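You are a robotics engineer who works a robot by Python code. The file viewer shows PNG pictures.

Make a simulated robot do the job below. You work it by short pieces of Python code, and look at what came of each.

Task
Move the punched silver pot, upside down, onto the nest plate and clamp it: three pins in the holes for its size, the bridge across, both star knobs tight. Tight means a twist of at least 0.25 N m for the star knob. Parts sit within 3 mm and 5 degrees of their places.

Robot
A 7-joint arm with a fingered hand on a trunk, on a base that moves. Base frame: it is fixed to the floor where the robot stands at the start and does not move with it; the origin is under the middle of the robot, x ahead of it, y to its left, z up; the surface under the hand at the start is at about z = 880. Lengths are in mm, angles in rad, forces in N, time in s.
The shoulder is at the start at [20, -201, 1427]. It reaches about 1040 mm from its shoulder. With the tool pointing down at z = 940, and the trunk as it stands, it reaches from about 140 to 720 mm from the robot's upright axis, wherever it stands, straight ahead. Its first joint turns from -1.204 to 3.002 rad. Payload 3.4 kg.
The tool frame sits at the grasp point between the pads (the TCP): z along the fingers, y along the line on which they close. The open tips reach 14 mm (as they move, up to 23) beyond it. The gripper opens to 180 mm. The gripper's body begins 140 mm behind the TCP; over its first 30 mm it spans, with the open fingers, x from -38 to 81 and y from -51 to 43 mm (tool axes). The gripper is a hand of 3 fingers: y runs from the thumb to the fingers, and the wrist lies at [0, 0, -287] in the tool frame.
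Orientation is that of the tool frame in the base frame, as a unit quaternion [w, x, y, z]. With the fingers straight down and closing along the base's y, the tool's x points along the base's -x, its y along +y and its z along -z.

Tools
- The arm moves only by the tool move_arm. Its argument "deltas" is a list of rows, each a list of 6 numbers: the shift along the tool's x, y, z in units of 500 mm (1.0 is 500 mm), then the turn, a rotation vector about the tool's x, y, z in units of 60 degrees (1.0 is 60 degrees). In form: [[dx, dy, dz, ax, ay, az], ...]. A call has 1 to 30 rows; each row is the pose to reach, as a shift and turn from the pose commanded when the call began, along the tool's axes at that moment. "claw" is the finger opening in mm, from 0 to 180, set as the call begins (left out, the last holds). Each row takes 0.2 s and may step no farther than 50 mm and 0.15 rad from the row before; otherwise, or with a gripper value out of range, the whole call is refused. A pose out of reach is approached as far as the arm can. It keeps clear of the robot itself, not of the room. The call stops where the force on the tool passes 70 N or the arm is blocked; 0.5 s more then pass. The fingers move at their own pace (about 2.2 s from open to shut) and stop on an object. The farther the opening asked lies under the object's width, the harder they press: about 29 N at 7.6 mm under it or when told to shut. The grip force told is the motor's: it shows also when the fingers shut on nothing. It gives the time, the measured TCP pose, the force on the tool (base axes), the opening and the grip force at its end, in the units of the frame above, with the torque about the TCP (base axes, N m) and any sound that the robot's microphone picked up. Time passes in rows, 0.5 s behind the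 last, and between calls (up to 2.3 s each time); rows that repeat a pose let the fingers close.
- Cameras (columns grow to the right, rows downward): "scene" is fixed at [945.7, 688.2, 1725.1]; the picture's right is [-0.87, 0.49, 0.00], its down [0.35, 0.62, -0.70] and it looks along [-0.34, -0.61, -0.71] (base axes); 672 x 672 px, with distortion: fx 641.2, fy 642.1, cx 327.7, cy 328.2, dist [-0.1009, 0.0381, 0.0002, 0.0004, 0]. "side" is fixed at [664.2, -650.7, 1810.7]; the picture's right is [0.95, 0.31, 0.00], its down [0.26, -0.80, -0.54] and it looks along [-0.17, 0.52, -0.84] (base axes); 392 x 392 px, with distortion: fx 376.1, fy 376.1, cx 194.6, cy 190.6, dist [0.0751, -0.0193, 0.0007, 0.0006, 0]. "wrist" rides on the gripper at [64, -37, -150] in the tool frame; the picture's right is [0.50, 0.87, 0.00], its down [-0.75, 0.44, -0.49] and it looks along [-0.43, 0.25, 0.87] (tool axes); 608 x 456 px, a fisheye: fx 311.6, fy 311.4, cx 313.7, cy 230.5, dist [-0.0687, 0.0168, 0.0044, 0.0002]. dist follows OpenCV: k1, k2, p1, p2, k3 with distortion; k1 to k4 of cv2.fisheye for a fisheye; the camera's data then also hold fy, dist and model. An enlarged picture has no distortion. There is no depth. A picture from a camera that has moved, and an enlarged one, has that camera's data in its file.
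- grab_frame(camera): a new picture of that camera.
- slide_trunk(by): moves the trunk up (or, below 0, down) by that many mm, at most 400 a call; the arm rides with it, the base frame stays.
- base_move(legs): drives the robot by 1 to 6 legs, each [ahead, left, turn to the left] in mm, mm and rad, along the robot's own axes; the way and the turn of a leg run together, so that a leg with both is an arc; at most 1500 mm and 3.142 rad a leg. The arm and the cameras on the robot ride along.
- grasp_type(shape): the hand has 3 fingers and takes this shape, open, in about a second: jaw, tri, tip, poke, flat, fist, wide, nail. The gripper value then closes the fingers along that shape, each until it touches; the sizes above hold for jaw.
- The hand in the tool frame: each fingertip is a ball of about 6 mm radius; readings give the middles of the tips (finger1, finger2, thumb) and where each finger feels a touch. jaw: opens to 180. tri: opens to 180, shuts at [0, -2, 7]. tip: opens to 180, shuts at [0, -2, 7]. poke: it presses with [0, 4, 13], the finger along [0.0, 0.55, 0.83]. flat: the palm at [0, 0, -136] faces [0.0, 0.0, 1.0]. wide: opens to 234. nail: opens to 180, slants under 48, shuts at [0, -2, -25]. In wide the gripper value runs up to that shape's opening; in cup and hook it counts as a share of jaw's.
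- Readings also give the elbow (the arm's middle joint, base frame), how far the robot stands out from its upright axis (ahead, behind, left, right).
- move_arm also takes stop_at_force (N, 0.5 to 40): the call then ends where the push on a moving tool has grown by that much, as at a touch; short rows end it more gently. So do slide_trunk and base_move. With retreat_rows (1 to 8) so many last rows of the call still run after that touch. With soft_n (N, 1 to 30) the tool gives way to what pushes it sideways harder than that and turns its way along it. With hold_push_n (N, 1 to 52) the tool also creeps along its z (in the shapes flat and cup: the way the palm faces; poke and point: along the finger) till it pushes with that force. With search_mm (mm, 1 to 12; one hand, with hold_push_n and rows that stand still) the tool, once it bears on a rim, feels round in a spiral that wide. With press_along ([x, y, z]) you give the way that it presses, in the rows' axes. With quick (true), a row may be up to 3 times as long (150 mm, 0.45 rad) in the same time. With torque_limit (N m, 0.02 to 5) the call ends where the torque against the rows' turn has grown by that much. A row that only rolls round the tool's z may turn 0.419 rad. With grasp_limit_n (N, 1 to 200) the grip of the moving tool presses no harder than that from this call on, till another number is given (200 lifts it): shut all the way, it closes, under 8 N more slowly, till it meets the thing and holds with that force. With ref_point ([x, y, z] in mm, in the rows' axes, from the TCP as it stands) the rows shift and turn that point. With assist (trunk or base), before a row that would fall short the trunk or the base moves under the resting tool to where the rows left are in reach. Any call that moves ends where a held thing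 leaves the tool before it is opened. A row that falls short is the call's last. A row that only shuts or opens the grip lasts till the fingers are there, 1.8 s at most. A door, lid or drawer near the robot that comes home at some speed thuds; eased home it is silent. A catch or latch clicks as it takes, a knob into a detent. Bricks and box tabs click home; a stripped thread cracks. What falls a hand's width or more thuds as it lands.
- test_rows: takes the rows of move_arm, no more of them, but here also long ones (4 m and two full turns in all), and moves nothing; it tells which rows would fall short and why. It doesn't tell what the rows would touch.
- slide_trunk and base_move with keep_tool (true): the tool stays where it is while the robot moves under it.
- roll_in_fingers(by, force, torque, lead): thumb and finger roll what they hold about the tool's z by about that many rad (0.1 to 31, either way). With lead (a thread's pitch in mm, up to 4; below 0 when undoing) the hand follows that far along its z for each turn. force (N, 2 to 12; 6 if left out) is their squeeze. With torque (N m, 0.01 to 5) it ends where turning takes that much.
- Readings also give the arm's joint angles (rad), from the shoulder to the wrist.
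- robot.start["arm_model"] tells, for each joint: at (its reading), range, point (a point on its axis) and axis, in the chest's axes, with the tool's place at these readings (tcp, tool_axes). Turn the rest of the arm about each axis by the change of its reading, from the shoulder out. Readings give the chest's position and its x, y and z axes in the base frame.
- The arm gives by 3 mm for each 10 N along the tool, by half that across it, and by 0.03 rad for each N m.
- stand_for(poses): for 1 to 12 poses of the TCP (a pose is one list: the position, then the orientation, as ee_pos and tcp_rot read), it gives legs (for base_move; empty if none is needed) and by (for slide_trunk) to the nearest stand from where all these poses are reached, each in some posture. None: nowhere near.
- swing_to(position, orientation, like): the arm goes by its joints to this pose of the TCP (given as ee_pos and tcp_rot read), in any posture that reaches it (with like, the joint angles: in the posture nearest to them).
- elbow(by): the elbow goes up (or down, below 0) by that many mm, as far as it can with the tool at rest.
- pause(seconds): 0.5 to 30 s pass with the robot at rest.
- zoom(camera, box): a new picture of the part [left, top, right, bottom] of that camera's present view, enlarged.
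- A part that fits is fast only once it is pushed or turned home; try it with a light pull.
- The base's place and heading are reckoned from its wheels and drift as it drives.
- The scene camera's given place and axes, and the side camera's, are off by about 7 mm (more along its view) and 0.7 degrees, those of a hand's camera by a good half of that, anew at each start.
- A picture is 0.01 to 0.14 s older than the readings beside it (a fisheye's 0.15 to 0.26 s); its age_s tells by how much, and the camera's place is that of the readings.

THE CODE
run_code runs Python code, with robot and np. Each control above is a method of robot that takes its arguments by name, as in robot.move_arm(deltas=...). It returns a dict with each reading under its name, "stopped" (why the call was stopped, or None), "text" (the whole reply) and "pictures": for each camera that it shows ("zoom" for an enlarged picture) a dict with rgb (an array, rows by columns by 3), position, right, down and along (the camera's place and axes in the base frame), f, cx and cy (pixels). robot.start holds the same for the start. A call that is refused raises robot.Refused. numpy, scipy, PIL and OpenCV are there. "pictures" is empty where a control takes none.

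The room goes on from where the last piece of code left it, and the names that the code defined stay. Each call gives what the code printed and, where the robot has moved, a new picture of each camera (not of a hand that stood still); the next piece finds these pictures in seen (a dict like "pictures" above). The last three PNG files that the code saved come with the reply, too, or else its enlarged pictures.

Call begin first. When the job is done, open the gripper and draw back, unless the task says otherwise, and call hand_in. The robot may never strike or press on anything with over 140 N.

Request:
begin()

```text
The code runs in /workdir/runs/start0.
clock: 0.0
ee_pos: [534.5, -28.2, 1163.1]
tcp_rot: [-0.001, 0.0, 1.0, 0.0]
wrist_force: [-1.1, -0.2, 0.2]
torque: [0.01, -0.02, 0.0]
gripper_width: 179.9
gripper_force: 0.0
shape: jaw
fingertips: [[82.7, 48.2, 7.7], [-83.0, 47.5, 6.9], [0.1, -96.3, 7.0]]
joint angles: [1.58, 0.471, -1.518, 1.506, -1.569, 1.628, 2.606]
elbow: [375.7, -345.9, 1433.9]
trunk travel left (down, up): [-533.0, 10.0]
robot x, y, heading: [-1.1, 2.1, 0.002]
stands out: [640.0, 256.0, 239.0, 424.0]
chest position: [4.4, -5.0, 1425.7]
chest axes: [[1.0, 0.0, -0.0031], [0.0, 1.0, 0.0031], [0.0031, -0.0031, 1.0]]
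at 0 s; pictures: scene, wrist, side
```

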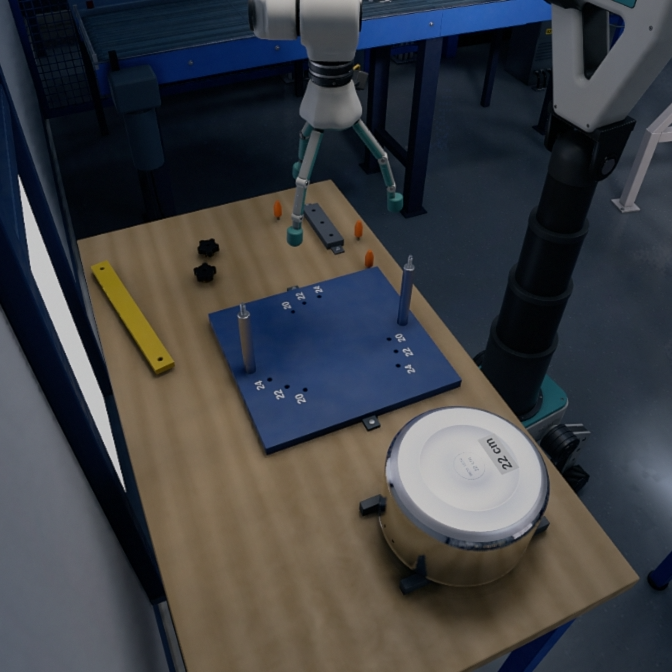

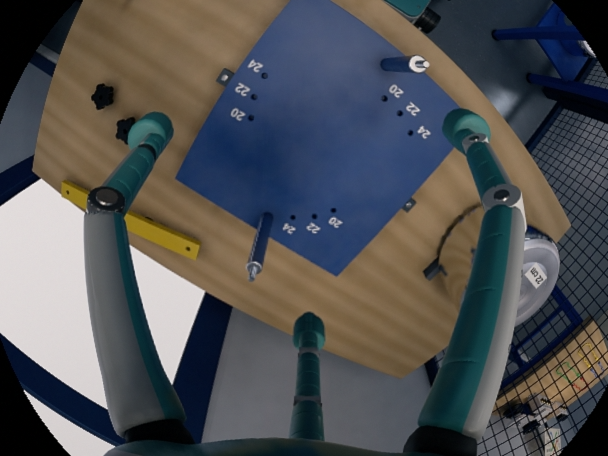

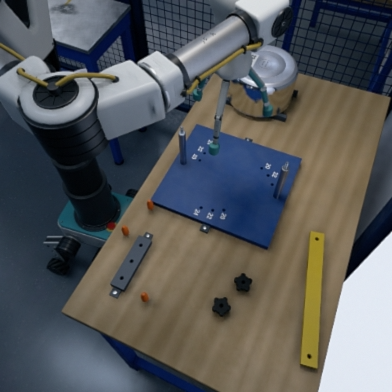

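```python
import numpy as np, cv2
from PIL import Image
print(robot.start.keys())
for k,v in robot.start['pictures'].items():
    print(k,{kk:(vv if kk!='rgb' else vv.shape) for kk,vv in v.items()})
print(robot.start['arm_model'])
z=robot.zoom(camera='scene',box=[340,385,580,625]); print({kk:(vv if kk!='rgb' else vv.shape) for kk,vv in z['pictures']['zoom'].items()})
z2=robot.zoom(camera='scene',box=[255,170,425,340])
z3=robot.zoom(camera='side',box=[200,20,320,140])
```

```text
dict_keys(['stopped', 'text', 'clock', 'ee_pos', 'tcp_rot', 'wrist_force', 'torque', 'gripper_width', 'gripper_force', 'shape', 'fingertips', 'joint angles', 'elbow', 'trunk travel left (down, up)', 'robot x, y, heading', 'stands out', 'chest position', 'chest axes', 'pictures', 'arm_model'])
scene {'position': array([ 945.7,  688.2, 1725.1]), 'right': array([-0.8725,  0.4886,  0.    ]), 'down': array([ 0.3491,  0.6234, -0.6996]), 'along': array([-0.3418, -0.6104, -0.7145]), 'f': 641.2, 'cx': 327.7, 'cy': 328.2, 'fy': 642.1, 'dist': array([-0.1009,  0.0381,  0.0002,  0.0004,  0.    ]), 'model': 'radial', 'age_s': 0.092, 'rgb': (672, 672, 3)}
wrist {'position': array([ 468.1,  -64.4, 1314.2]), 'right': array([-0.499 ,  0.8666,  0.0023]), 'down': array([0.7543, 0.433 , 0.4934]), 'along': array([ 0.4266,  0.2479, -0.8698]), 'f': 311.6, 'cx': 313.7, 'cy': 230.5, 'fy': 311.4, 'dist': array([-0.0687,  0.0168,  0.0044,  0.0002]), 'model': 'fisheye', 'age_s': 0.235, 'rgb': (456, 608, 3)}
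side {'position': array([ 664.2, -650.7, 1810.7]), 'right': array([0.9521, 0.3059, 0.    ]), 'down': array([ 0.2565, -0.7983, -0.5449]), 'along': array([-0.1667,  0.5188, -0.8385]), 'f': 376.1, 'cx': 194.6, 'cy': 190.6, 'fy': 376.1, 'dist': array([ 0.0751, -0.0193,  0.0007,  0.0006,  0.    ]), 'model': 'radial', 'age_s': 0.101, 'rgb': (392, 392, 3)}
{'at': [1.58022, 0.47072, -1.51791, 1.50552, -1.56888, 1.62892, 2.60595], 'range': [[-1.15192, 2.96706], [-0.40143, 2.56563], [-2.56563, 2.56563], [0.03491, 2.51327], [-2.86234, 2.86234], [-2.00713, 2.00713], [-3.00197, 3.00197]], 'point': [[15.2, -121.6, 1.0], [15.2, -196.5, 1.2], [118.1, -248.9, 2.7], [372.7, -342.4, 7.9], [458.2, -261.2, 14.6], [524.2, -19.9, 27.8], [524.5, -20.2, -27.2]], 'axis': [[0.0, -1.0, 0.0031], [0.0127, -0.0031, -0.9999], [0.8912, -0.4535, 0.0127], [-0.0367, -0.044, 0.9984], [0.5094, 0.8587, 0.0566], [-0.8598, 0.5106, -0.0072], [0.0054, -0.005, -1.0]], 'slides': [False, False, False, False, False, False, False], 'tcp': [525.7, -21.4, -259.4], 'tool_axes': [[-1.0, 0.0002, -0.0054], [0.0002, 1.0, -0.005], [0.0054, -0.005, -1.0]]}
{'position': array([ 945.7,  688.2, 1725.1]), 'right': array([-0.8725,  0.4886,  0.    ]), 'down': array([ 0.3491,  0.6234, -0.6996]), 'along': array([-0.3418, -0.6104, -0.7145]), 'f': 1725.0, 'cx': -31.6, 'cy': -152.7, 'age_s': 0.092, 'rgb': (672, 672, 3)}
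at 0 s; pictures: 002_zoom.png, 003_zoom.png, 004_zoom.png
```

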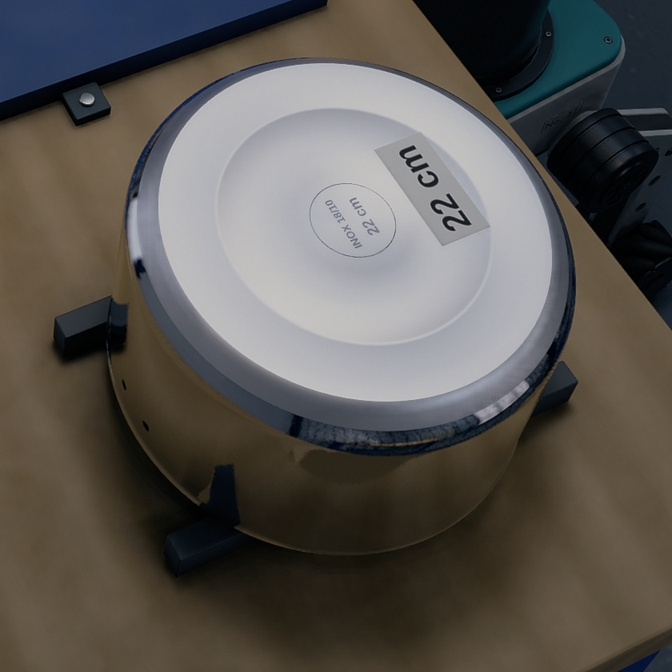

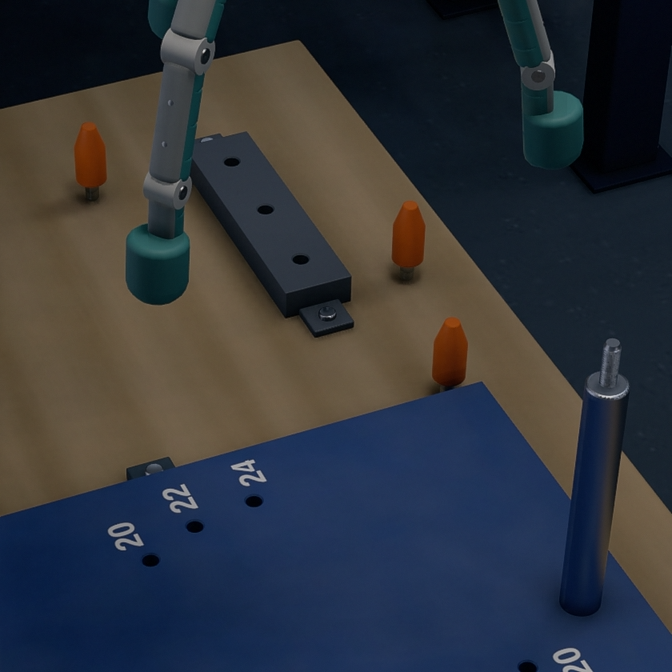

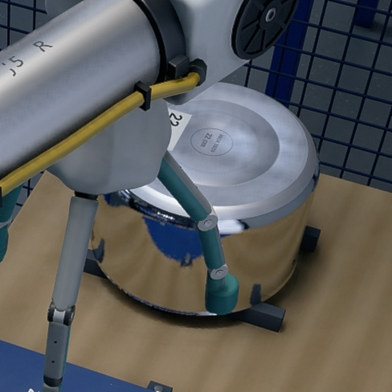

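```python
from scipy.spatial.transform import Rotation as Rot
from scipy.optimize import least_squares
def ray(p,u,v):
    fx=p['f']; fy=p.get('fy',fx)
    K=np.array([[fx,0,p['cx']],[0,fy,p['cy']],[0,0,1.]])
    pt=np.array([[[u,v]]],float)
    if 'dist' in p and p.get('model')=='fisheye':
        x,y=cv2.fisheye.undistortPoints(pt,K,np.array(p['dist'],float))[0,0]
    elif 'dist' in p:
        x,y=cv2.undistortPoints(pt,K,np.array(p['dist'],float))[0,0]
    else:
        x,y=(u-p['cx'])/fx,(v-p['cy'])/fy
    d=np.array(p['right'])*x+np.array(p['down'])*y+np.array(p['along'])
    return np.array(p['position'],float),d/np.linalg.norm(d)
def onz(p,u,v,z):
    o,d=ray(p,u,v); return o+d*(z-o[2])/d[2]
def proj(p,X):
    X=np.atleast_2d(np.array(X,float))-p['position']
    c=np.stack([X@p['right'],X@p['down'],X@p['along']],1)
    fx=p['f']; fy=p.get('fy',fx)
    K=np.array([[fx,0,p['cx']],[0,fy,p['cy']],[0,0,1.]])
    if 'dist' in p and p.get('model')=='fisheye':
        return cv2.fisheye.projectPoints(c[None],np.zeros(3),np.zeros(3),K,np.array(p['dist'],float))[0][0]
    D=np.array(p['dist'],float) if 'dist' in p else np.zeros(5)
    return cv2.projectPoints(c,np.zeros(3),np.zeros(3),K,D)[0][:,0]
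def tri(rays):
    A=np.zeros((3,3));b=np.zeros(3)
    for o,d in rays:
        M=np.eye(3)-np.outer(d,d);A+=M;b+=M@o
    X=np.linalg.solve(A,b)
    return X,[round(float(np.linalg.norm(np.cross(X-o,d))),2) for o,d in rays]
np.set_printoptions(precision=2,suppress=True,linewidth=160)
S0=robot.start['pictures']
sc,wr,sd=S0['scene'],S0['wrist'],S0['side']
pts={'h22a':((304,303),(254,97),(211,210)),'h22b':((396,351),(400,113),(199,153)),'h22c':((287,387),(314,216),(271,176)),
'studN':((410,257),(428,66),(182,128)),'studF':((243,304),(252,279),(287,163)),
'knob1':((208,246),(103,96),(221,306)),'knob2':((205,271),(127,130),(243,282)),
'bh1':((102,268),(68,190),(309,356)),'bh2':((160,359),(188,249),(317,238))}
for k,(a,b,c) in pts.items():
    print(k,*tri([ray(sc,*a),ray(wr,*b),ray(sd,*c)]))
for k,(a,c) in {'pin1':((278,200),(144,293)),'pin2':((358,219),(124,227)),'pin3':((369,251),(149,202))}.items():
    print(k,*tri([ray(sc,*a),ray(sd,*c)]))
print(tri([ray(z['pictures']['zoom'],352,220),ray(z3['pictures']['zoom'],212,141)]))
z4=robot.zoom(camera='side',box=[95,190,205,310])
z5=robot.zoom(camera='scene',box=[80,225,240,385])
z6=robot.zoom(camera='scene',box=[200,240,470,460])
```

```text
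h22a [ 542.15 -120.45  872.59] [2.89, 3.48, 1.4]
h22b [452.39  70.1  871.78] [5.42, 2.25, 5.08]
h22c [671.25  50.1  871.05] [4.53, 8.33, 11.59]
studN [ 408.38   18.29 1032.56] [1.56, 5.97, 4.71]
studF [ 705.88  -14.33 1030.12] [2.64, 3.95, 4.53]
knob1 [ 640.66 -374.76  873.37] [3.04, 4.8, 2.97]
knob2 [ 677.28 -299.99  874.6 ] [2.57, 4.93, 3.64]
bh1 [ 860.28 -420.5   870.18] [3.37, 5.94, 4.18]
bh2 [ 838.   -117.11  872.26] [2.07, 4.84, 4.76]
pin1 [ 457.98 -410.8   909.27] [0.82, 0.82]
pin2 [ 339.97 -261.71  909.91] [0.57, 0.57]
pin3 [ 372.38 -164.66  903.07] [0.67, 0.67]
(array([ 567.63,  383.64, 1007.26]), [3.37, 3.37])
at 0 s; pictures: 005_zoom.png, 006_zoom.png, 007_zoom.png
```

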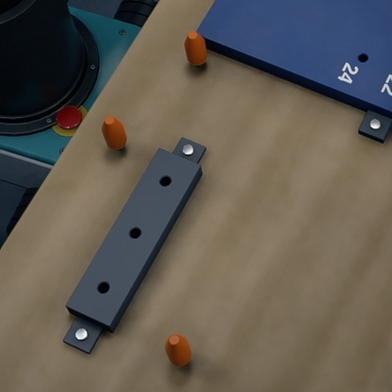

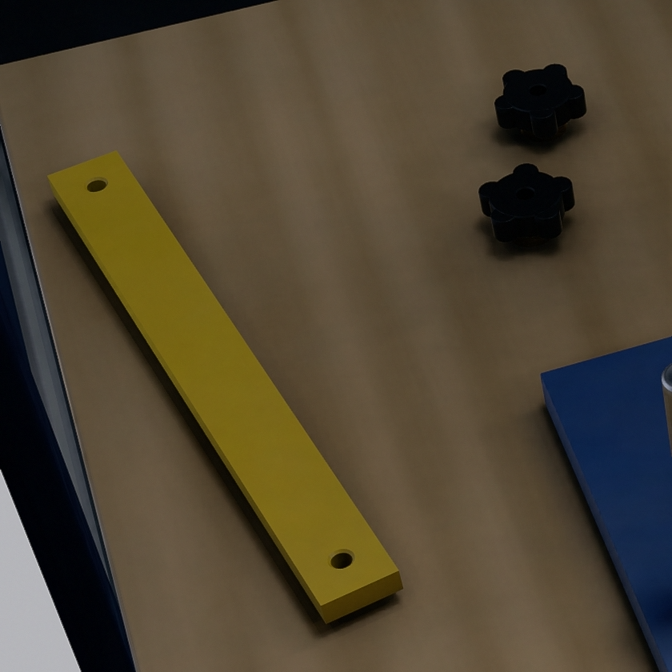

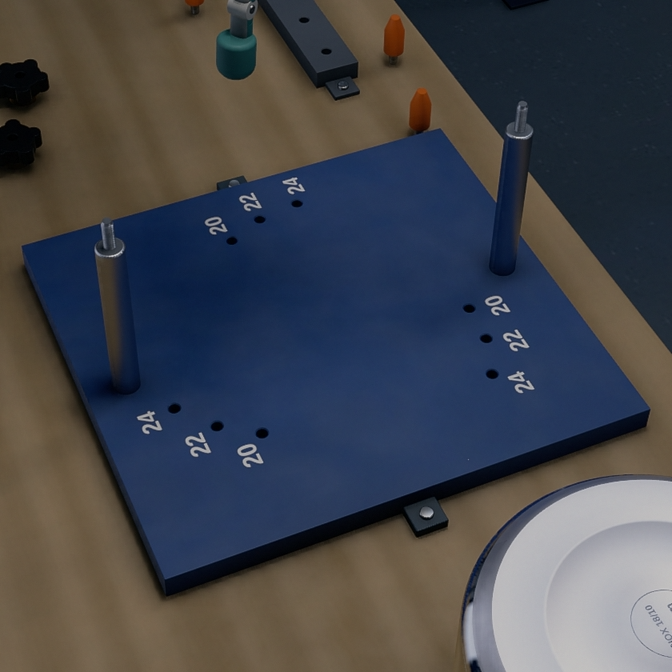

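```python
def q2R(q): return Rot.from_quat([q[1],q[2],q[3],q[0]]).as_matrix()
def R2q(R):
    q=Rot.from_matrix(R).as_quat(); return [float(q[3]),float(q[0]),float(q[1]),float(q[2])]
R0=np.diag([-1.,1,-1])
def Rdown(deg): return Rot.from_euler('z',deg,degrees=True).as_matrix()@R0
last=robot.start
def upd(r):
    global last
    last=r; return r
def pose(r=None):
    r=r or last
    return np.array(r['ee_pos'],float),q2R(r['tcp_rot'])
def brief(r=None):
    r=r or last
    p,R=pose(r)
    e=Rot.from_matrix(R@R0.T).as_rotvec(degrees=True)
    print('t',r['clock'],'p',p,'rot',e,'F',r['wrist_force'],'T',r['torque'],'w',r['gripper_width'],'gf',r['gripper_force'],'stop',r['stopped'])
def rows_to(P,R,step=40,astep=0.12,frm=None):
    p,Rc=frm if frm is not None else pose()
    d=Rc.T@(np.array(P,float)-p); rv=Rot.from_matrix(Rc.T@R).as_rotvec()
    n=max(1,int(np.ceil(max(np.linalg.norm(d)/step,np.linalg.norm(rv)/astep))))
    return [list(map(float,np.r_[d*(i/n)/500,rv*(i/n)/np.radians(60)])) for i in range(1,n+1)]
def goto(P,R=None,step=40,astep=0.12,hold=1,quiet=False,**kw):
    if R is None: R=pose()[1]
    while True:
        rows=rows_to(P,R,step,astep)
        more=len(rows)+hold>30
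        rows=rows[:28] if more else rows+[rows[-1]]*hold
        r=upd(robot.move_arm(deltas=rows,**kw))
        if not more or r['stopped']: break
    if not quiet: brief(r)
    return r
def still(n=3,**kw):
    return upd(robot.move_arm(deltas=[[0]*6]*n,**kw))
r=still(3,claw=16); print(r['text'])
a=robot.zoom(camera='scene',box=[280,150,400,270])
b=robot.grab_frame(camera='wrist')
```

```text
clock: 3.7
ee_pos: [531.7, -27.5, 1163.5]
tcp_rot: [-0.001, 0.0, 1.0, 0.0]
wrist_force: [-0.2, 0.5, 0.2]
mean force: [0.03, 0.03, -0.21]
torque: [-0.01, -0.02, 0.0]
gripper_width: 14.8
gripper_force: 0.1
shape: jaw
fingertips: [[13.3, 7.5, 8.4], [-13.4, 6.9, 8.0], [-0.2, -13.1, 7.8]]
joint angles: [1.581, 0.471, -1.517, 1.508, -1.567, 1.63, 2.609]
elbow: [375.7, -345.9, 1433.9]
joints allow a turn about the tool's z of: [0.349, -5.585]
trunk travel left (down, up): [-533.0, 10.0]
robot x, y, heading: [-1.1, 2.1, 0.002]
stands out: [639.0, 256.0, 239.0, 424.0]
chest position: [4.4, -4.9, 1425.7]
chest axes: [[1.0, 0.0, -0.0031], [0.0, 1.0, 0.0031], [0.0031, -0.0031, 1.0]]
at 4 s; pictures: scene, wrist, side, 009_zoom.png
```

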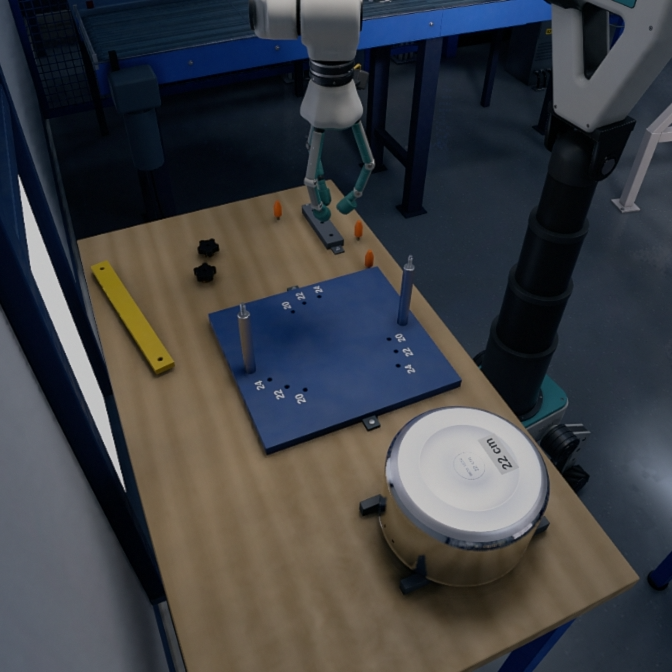

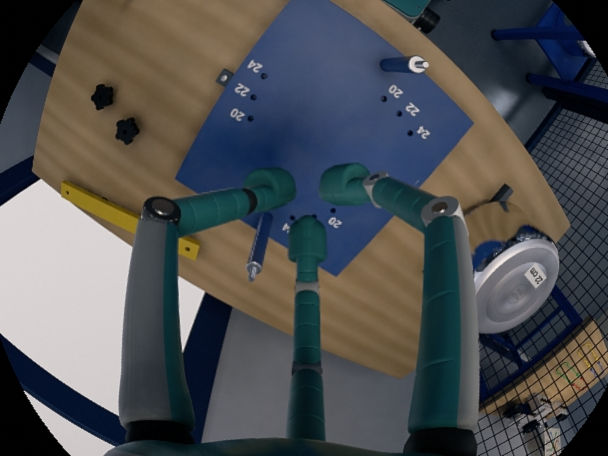

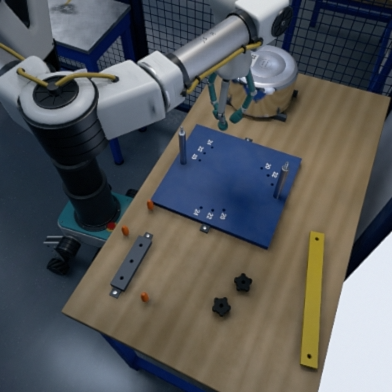

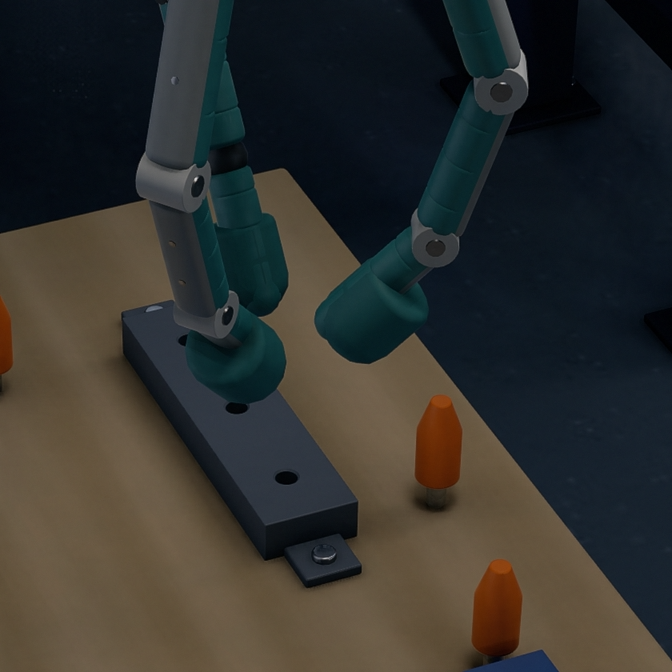

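```python
ims=[]
def zs(cam,box): return robot.zoom(camera=cam,box=[int(b) for b in box])['pictures']['zoom']
for sh,w in [('tri',16),('tip',16),('nail',30),('wide',234)]:
    r=upd(robot.grasp_type(shape=sh)); print(sh,r['fingertips'],r['gripper_width'])
    r=still(3,claw=w); print(sh,r['fingertips'],r['gripper_width'],r['ee_pos'],r['tcp_rot'],r['joint angles'])
    a=zs('scene',[260,100,430,270])
    ims.append(a['rgb'])
Image.fromarray(np.vstack([np.hstack(ims[:2]),np.hstack(ims[2:])])).save('shapes.png')
```

```text
tri [[83.4, 48.2, 7.3], [-83.6, 48.4, 7.9], [0.1, -96.2, 8.0]] 179.9
tri [[11.6, 6.9, 7.1], [-11.7, 6.7, 6.4], [0.4, -15.8, 6.3]] 17.0 [531.6, -27.5, 1163.5] [-0.001, 0.0, 1.0, 0.0] [1.581, 0.471, -1.517, 1.508, -1.567, 1.63, 2.609]
tip [[83.8, 48.1, 6.7], [-83.1, 47.9, 7.6], [0.1, -96.6, 6.1]] 179.1
tip [[13.2, 6.5, 7.9], [-13.0, 7.4, 7.4], [0.8, -13.9, 7.5]] 15.3 [531.6, -27.5, 1163.5] [-0.001, 0.0, 1.0, 0.0] [1.581, 0.471, -1.517, 1.508, -1.567, 1.63, 2.609]
nail [[83.3, 47.8, 6.4], [-83.1, 48.3, 7.4], [-0.4, -96.1, 7.3]] 178.0
nail [[17.9, 11.0, -25.1], [-17.7, 11.3, -24.6], [0.3, -22.2, -24.8]] 30.2 [531.6, -27.5, 1163.5] [-0.001, 0.0, 1.0, 0.0] [1.581, 0.471, -1.517, 1.508, -1.567, 1.63, 2.609]
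wide [[106.3, 61.8, -9.8], [-106.4, 61.8, -10.1], [-0.2, -122.7, -9.2]] 231.6
wide [[107.0, 61.9, -10.6], [-106.5, 62.4, -10.2], [0.0, -123.7, -9.5]] 232.6 [531.6, -27.5, 1163.5] [-0.001, 0.0, 1.0, 0.0] [1.581, 0.471, -1.517, 1.508, -1.567, 1.63, 2.609]
at 17 s; pictures: scene, wrist, side, shapes.png
```

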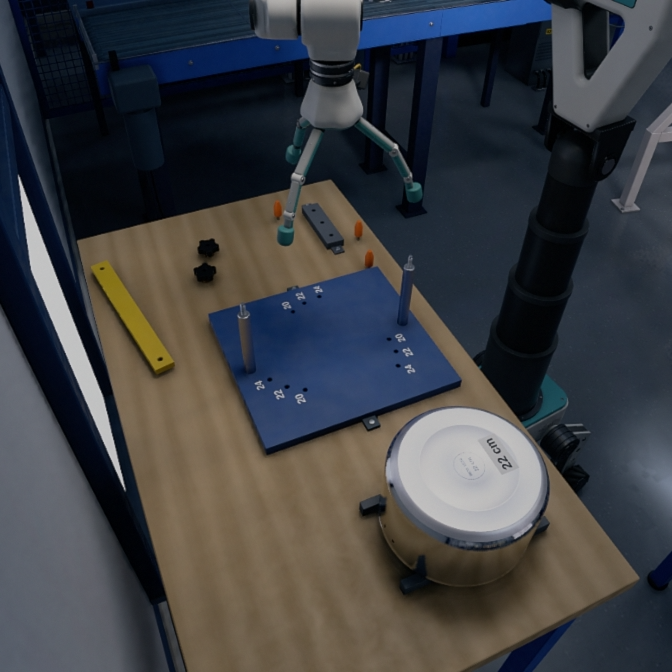

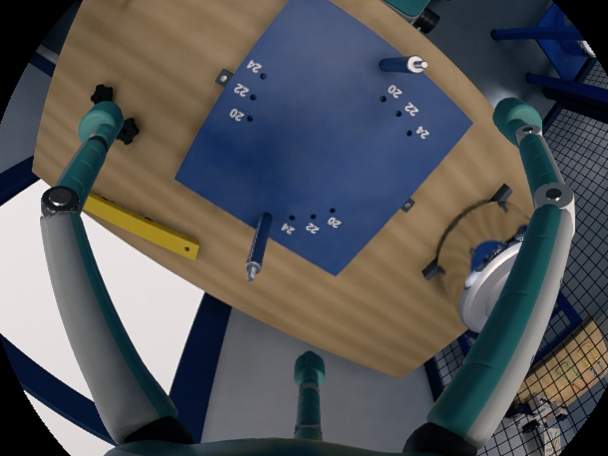

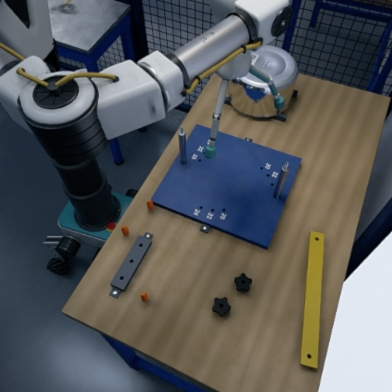

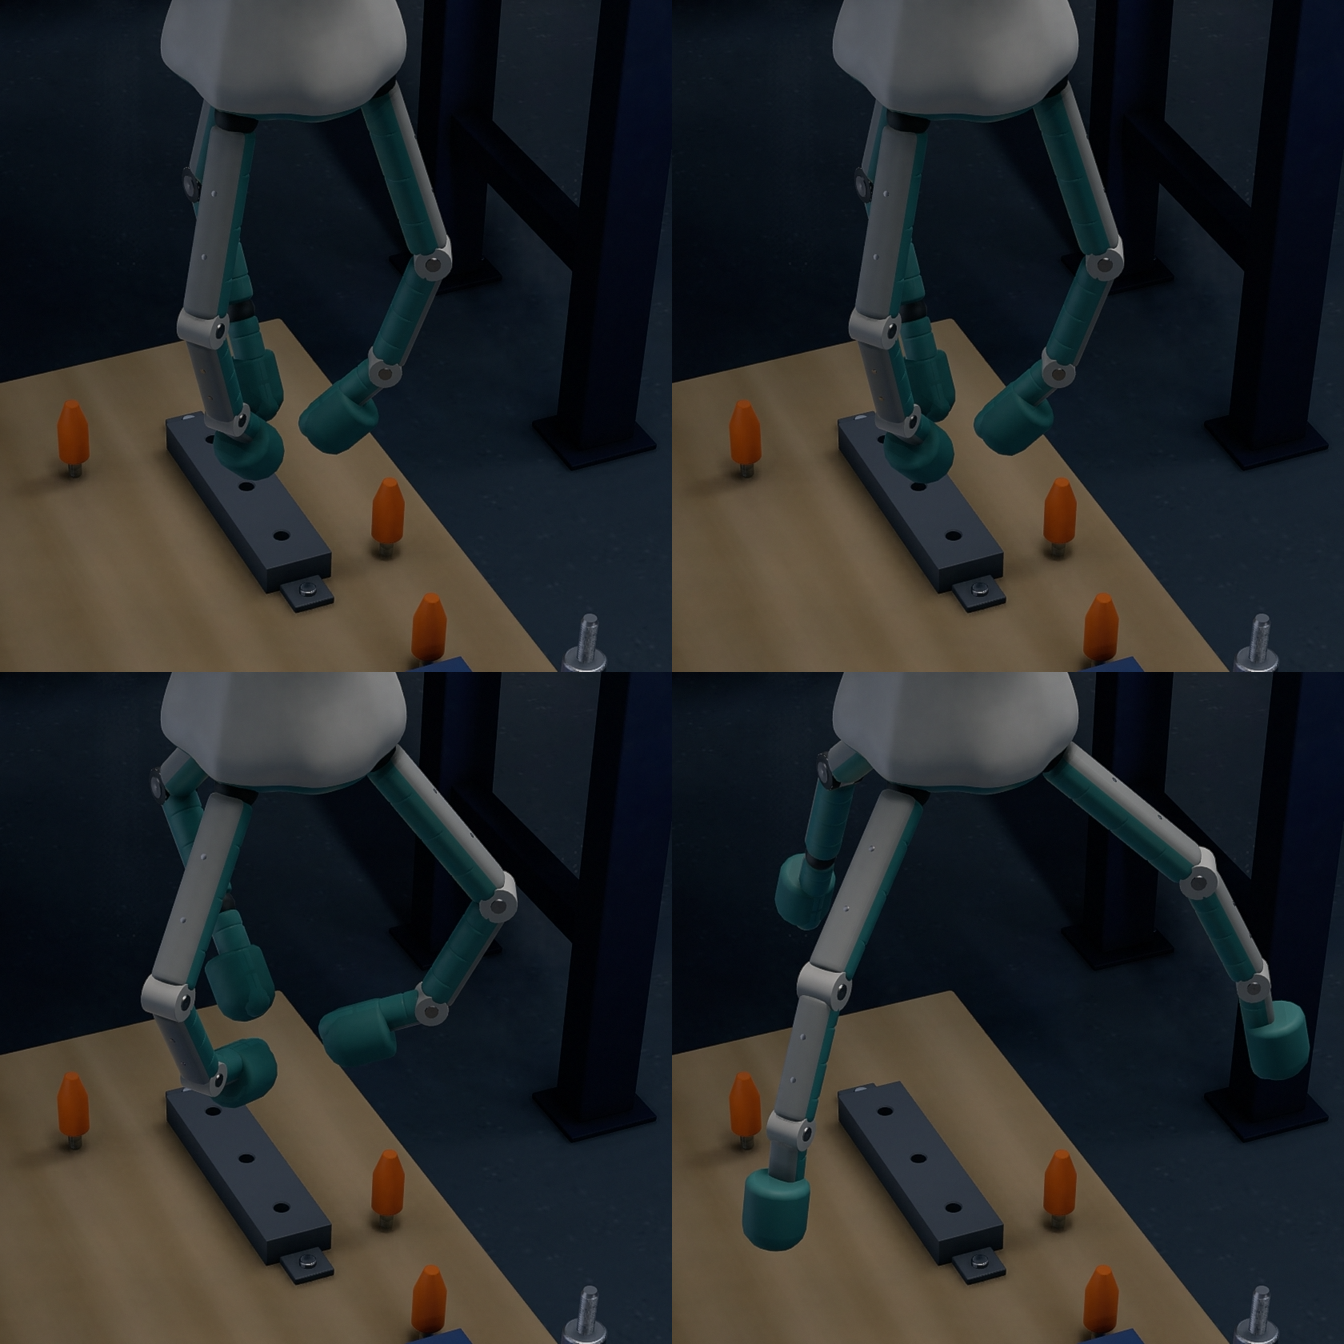

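```python
import pickle
def wristcam(r=None):
    p,R=pose(r)
    w=dict(S0['wrist']); w.pop('rgb')
    w['position']=p+R@CAM_T; w['right']=R@CAM_R[:,0]; w['down']=R@CAM_R[:,1]; w['along']=R@CAM_R[:,2]
    return w
g=robot.grab_frame(camera='wrist'); print(g.keys())
w=g['pictures']['wrist']; p,R=pose()
CAM_T=R.T@(w['position']-p); CAM_R=R.T@np.stack([w['right'],w['down'],w['along']],1)
print(CAM_T,np.round(CAM_R,4).tolist())
def look(X,half=51,cam='wrist'):
    if cam=='wrist':
        u,v=proj(wristcam(),X)[0]; W,H=608,456; hw,hh=half,half*0.75
    else:
        u,v=proj(S0[cam],X)[0]; H,W=S0[cam]['rgb'].shape[:2]; hw=hh=half
    u=np.clip(u,hw,W-hw); v=np.clip(v,hh,H-hh)
    zz=zs(cam,[round(u-hw),round(v-hh),round(u+hw),round(v+hh)])
    zz['ee']=pose(); return zz
def sheet(zl,name,cols=3,scale=1.0):
    ims=[z['rgb'] if isinstance(z,dict) else z for z in zl]
    h=max(i.shape[0] for i in ims); w=max(i.shape[1] for i in ims)
    rows=int(np.ceil(len(ims)/cols)); out=np.zeros((rows*h,cols*w,3),np.uint8)
    for k,i in enumerate(ims): out[(k//cols)*h:(k//cols)*h+i.shape[0],(k%cols)*w:(k%cols)*w+i.shape[1]]=i
    if scale!=1: out=cv2.resize(out,None,fx=scale,fy=scale,interpolation=cv2.INTER_AREA)
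    Image.fromarray(out).save(name)
H22={'a':np.array([542,-120,872.]),'b':np.array([452,70,872.]),'c':np.array([671,50,872.])}
views=[]
def survey(P,yaw):
    goto(P,Rdown(yaw),hold=3)
    v={'ee':pose(),'j':last['joint angles'],'z':{k:look(X,60) for k,X in H22.items()},'full':last['pictures']['wrist']}
    views.append(v); print(last['joint angles']); return v
v1=survey([540,-10,1100],0)
v2=survey([540,-10,1100],90)
sheet(list(v1['z'].values())+list(v2['z'].values()),'s.png')
print({k:v for k,v in v2['z']['a'].items() if k!='rgb'})
```

```text
dict_keys(['stopped', 'text', 'taken', 'pictures'])
[  63.8   -36.7  -150.07] [[0.5, -0.7529, -0.4277], [0.866, 0.4344, 0.2477], [-0.0006, -0.4943, 0.8692]]
t 18.2 p [ 541.4   -9.1 1098. ] rot [0.   0.11 0.  ] F [0.1, -0.6, -0.2] T [-0.01, 0.0, 0.01] w 232.6 gf 0.1 stop None
Traceback (most recent call last):
  File "code5", line 33, in <module>
    v1=survey([540,-10,1100],0)
  File "code5", line 31, in survey
    v={'ee':pose(),'j':last['joint angles'],'z':{k:look(X,60) for k,X in H22.items()},'full':last['pictures']['wrist']}
                                                                                             ~~~~~~~~~~~~~~~~^^^^^^^^^
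KeyError: 'wrist'
at 18 s; pictures: scene, wrist, side, 027_zoom.png, 028_zoom.png, 029_zoom.png
```

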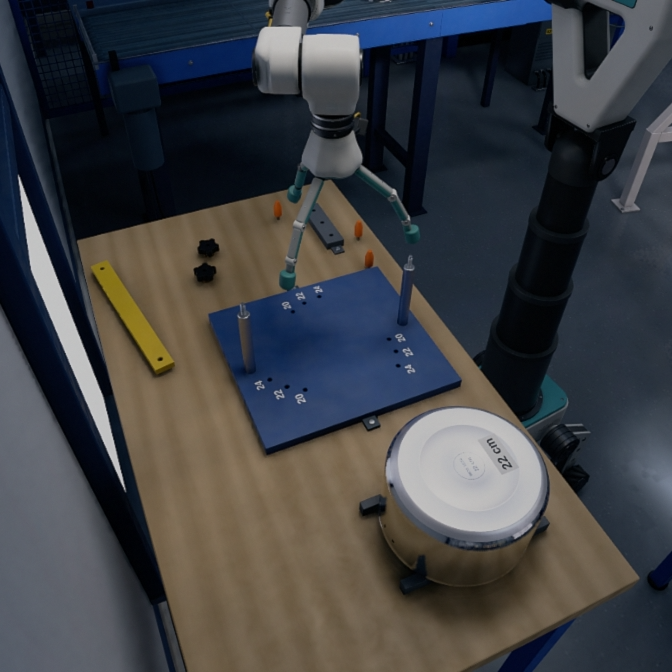

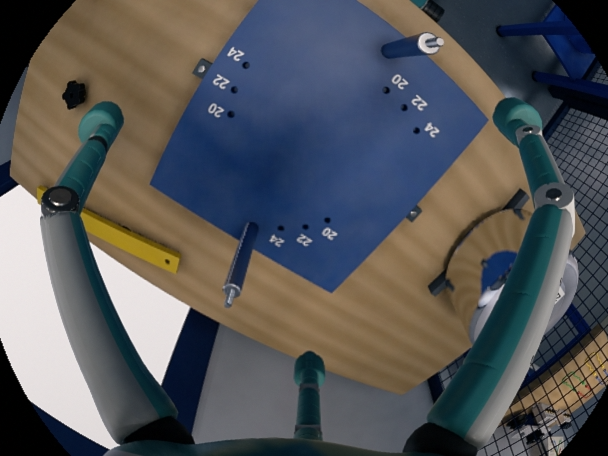

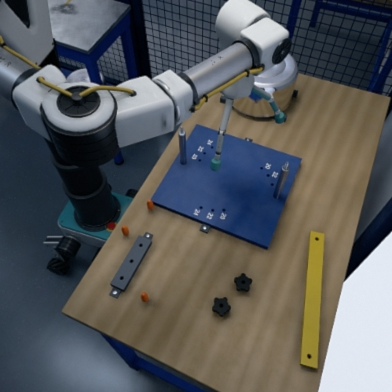

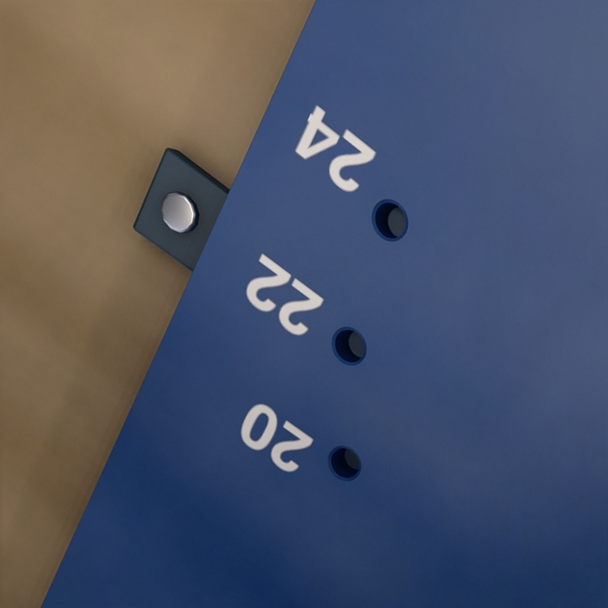

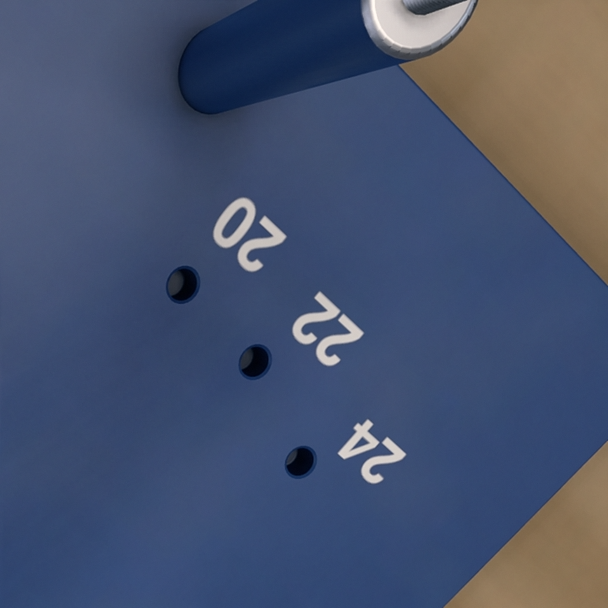

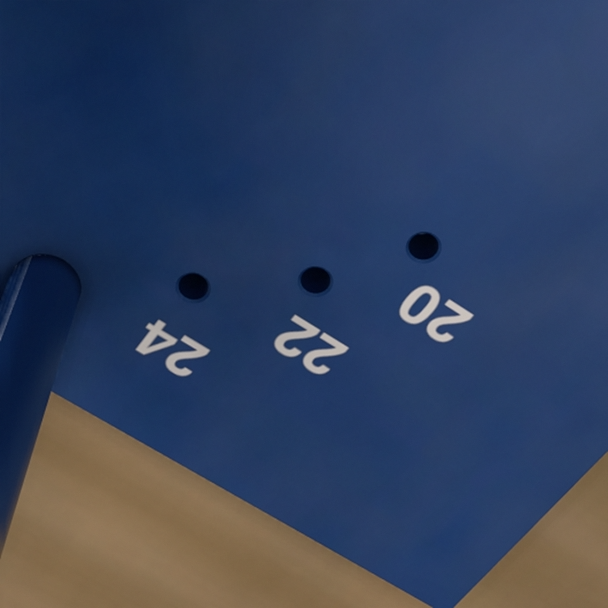

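```python
print(last['text'])
def survey(P,yaw):
    goto(P,Rdown(yaw),hold=3,astep=0.14)
    v={'ee':pose(),'j':last['joint angles'],'z':{k:look(X,60) for k,X in H22.items()}}
    views.append(v); print(last['joint angles'],last['chest position'],last['robot x, y, heading']); return v
v1=survey([540,-10,1100],0)
v2=survey([540,-10,1100],90)
v3=survey([540,-10,1100],180)
v4=survey([540,-10,1100],270)
sheet([z for v in views for z in v['z'].values()],'s.png',scale=0.6)
print({k:v for k,v in v2['z']['a'].items() if k!='rgb'})
```

```text
clock: 18.2
ee_pos: [541.4, -9.1, 1098.0]
tcp_rot: [-0.001, 0.0, 1.0, 0.0]
wrist_force: [0.1, -0.6, -0.2]
mean force: [-0.25, 0.24, -0.2]
torque: [-0.01, 0.0, 0.01]
gripper_width: 232.6
gripper_force: 0.1
shape: wide
fingertips: [[107.0, 61.9, -10.6], [-106.5, 62.4, -10.2], [0.0, -123.7, -9.5]]
joint angles: [1.496, 0.419, -1.559, 1.447, -1.637, 1.546, 2.599]
elbow: [383.5, -329.0, 1401.3]
joints allow a turn about the tool's z of: [0.349, -5.585]
trunk travel left (down, up): [-533.0, 10.0]
robot x, y, heading: [-1.1, 2.1, 0.002]
stands out: [658.0, 256.0, 239.0, 403.0]
chest position: [4.4, -4.6, 1425.7]
chest axes: [[1.0, 0.0, -0.0031], [0.0, 1.0, 0.0029], [0.0031, -0.0029, 1.0]]
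t 19.0 p [ 539.7  -10.5 1101.3] rot [0.   0.11 0.  ] F [-0.3, 0.2, -0.7] T [0.01, 0.01, 0.0] w 232.6 gf 0.0 stop None
[1.499, 0.424, -1.555, 1.459, -1.635, 1.55, 2.606] [4.4, -4.7, 1425.7] [-1.1, 2.1, 0.002]
t 22.1 p [ 540.5  -10.  1101.8] rot [ 0.   -0.38 90.  ] F [0.0, 0.5, -0.2] T [-0.03, 0.0, -0.02] w 232.6 gf 0.1 stop None
[1.508, 0.422, -1.569, 1.461, -1.63, 1.536, 1.04] [4.4, -4.8, 1425.7] [-1.1, 2.1, 0.002]
t 25.2 p [ 539.4  -11.6 1097.8] rot [  0.36   0.   180.  ] F [-0.3, -0.9, -0.3] T [0.0, -0.04, -0.03] w 232.6 gf 0.1 stop None
[1.511, 0.422, -1.595, 1.456, -1.621, 1.518, -0.534] [4.3, -3.9, 1430.5] [-1.1, 2.1, 0.002]
t 28.3 p [ 537.8   -9.1 1100.6] rot [  0.13  -0.51 -89.76] F [0.2, -1.3, 0.4] T [-0.03, 0.02, 0.0] w 232.6 gf 0.0 stop None
[1.522, 0.419, -1.602, 1.464, -1.623, 1.511, -2.096] [4.2, -3.9, 1430.5] [-1.1, 2.1, 0.002]
{'position': array([ 575.5,  -73.7, 1251. ]), 'right': array([-0.87, -0.5 , -0.  ]), 'down': array([-0.44,  0.75,  0.49]), 'along': array([-0.24,  0.43, -0.87]), 'f': 1179.3, 'cx': 65.2, 'cy': 1128.6, 'age_s': 0.234, 'ee': (array([ 540.5,  -10. , 1101.8]), array([[ 0., -1.,  0.],
       [-1.,  0.,  0.],
       [-0., -0., -1.]]))}
at 28 s; pictures: scene, wrist, side, s.png
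```

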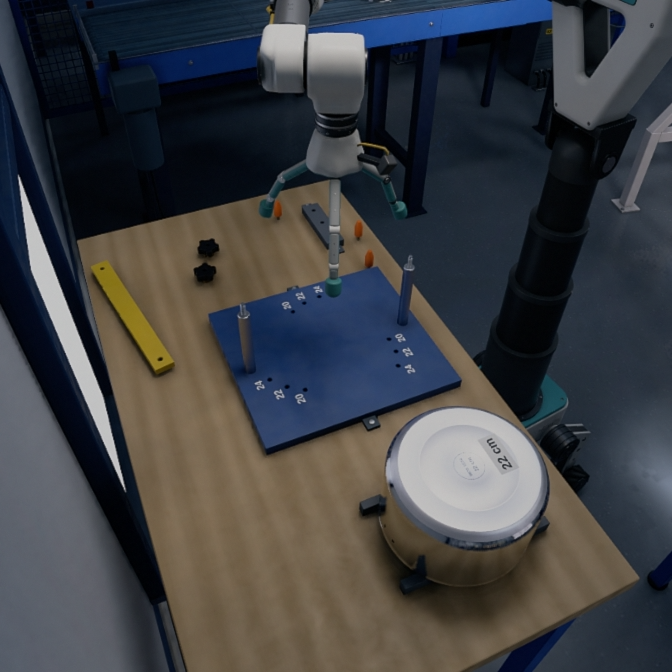

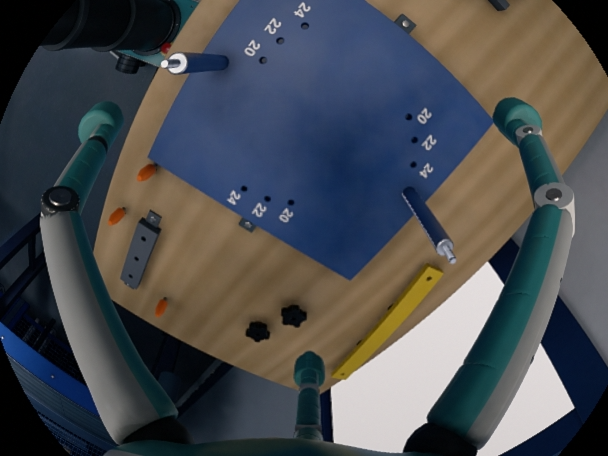

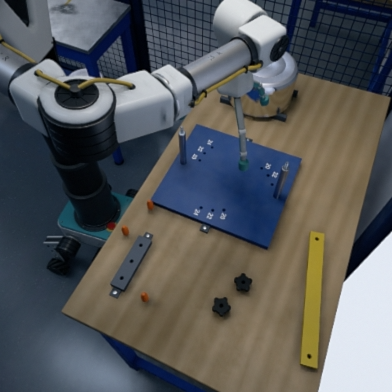

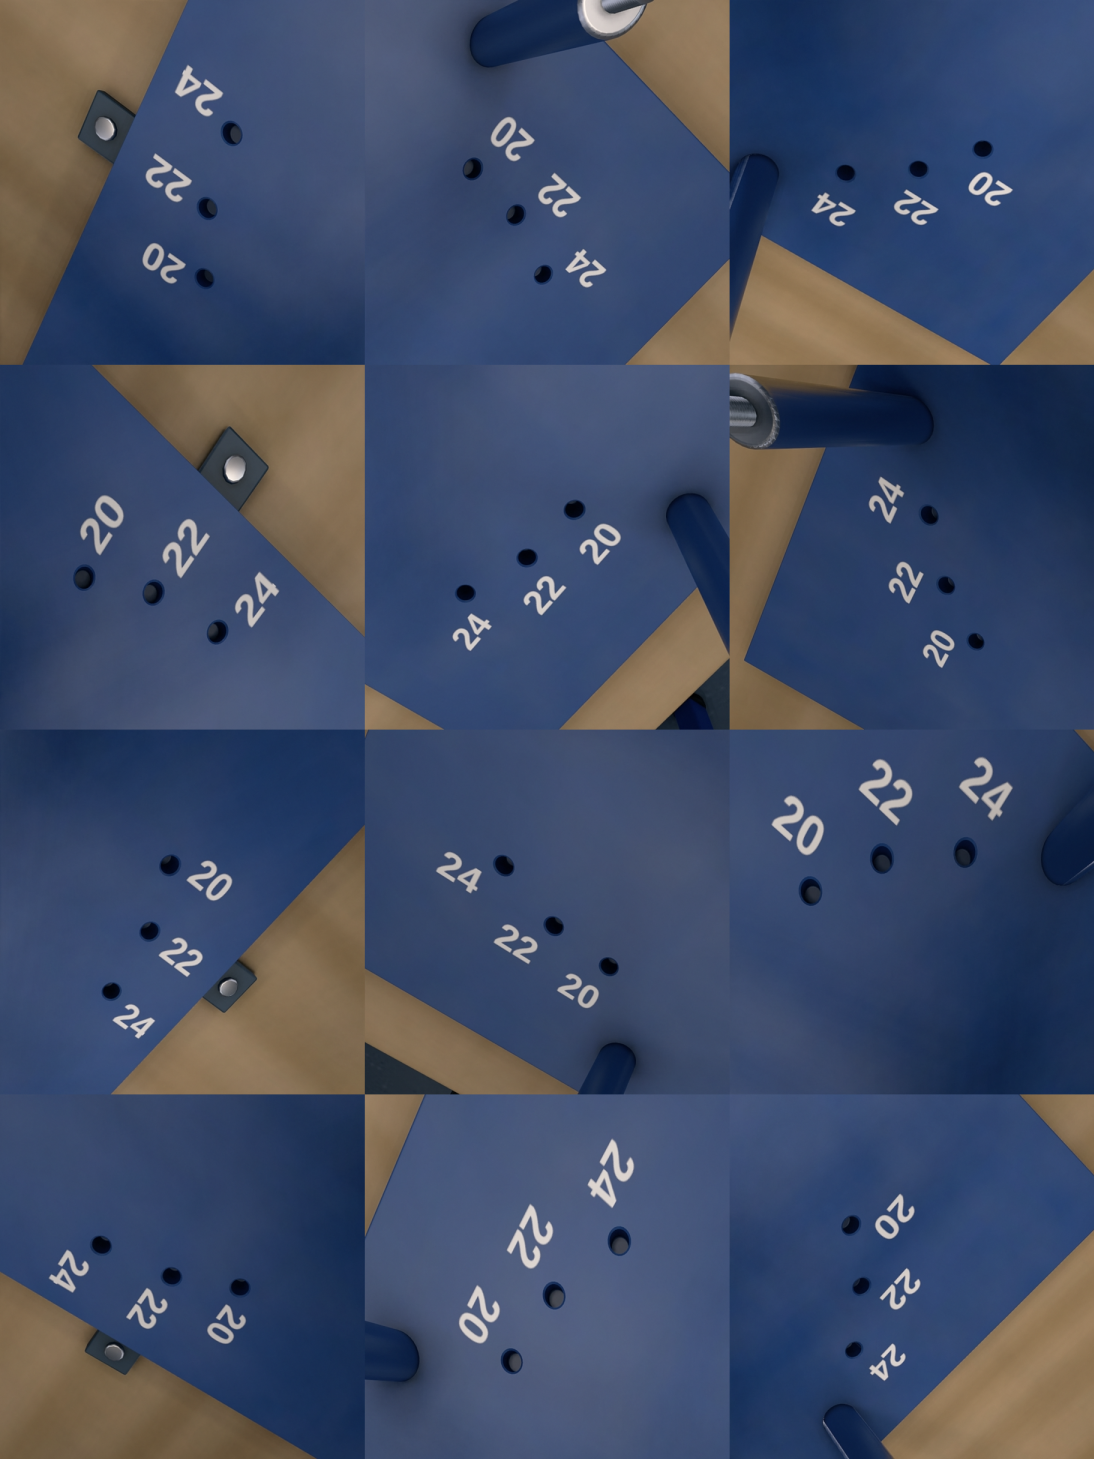

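```python
def rectify(p,C,half=50,res=0.2):
    n=int(round(2*half/res)); 
    gx=C[0]+ (np.arange(n)-(n-1)/2)*res; gy=C[1]-(np.arange(n)-(n-1)/2)*res
    X=np.stack([*np.meshgrid(gx,gy),np.full((n,n),C[2])],-1).reshape(-1,3)
    if 'dist' in p: uv=proj(p,X)
    else:
        Y=X-p['position']; zc=Y@p['along']; uv=np.stack([p['f']*(Y@p['right'])/zc+p['cx'],p['f']*(Y@p['down'])/zc+p['cy']],1)
    uv=uv.reshape(n,n,2).astype(np.float32)
    im=cv2.remap(p['rgb'],uv[...,0],uv[...,1],cv2.INTER_LINEAR)
    f=lambda c,r:np.array([C[0]+(c-(n-1)/2)*res,C[1]-(r-(n-1)/2)*res,C[2]])
    return im,f
ims=[rectify(v['z'][k],H22[k],55,0.3)[0] for v in views for k in 'abc']
sheet(ims,'s.png')
```

```text
at 28 s; pictures: s.png
```

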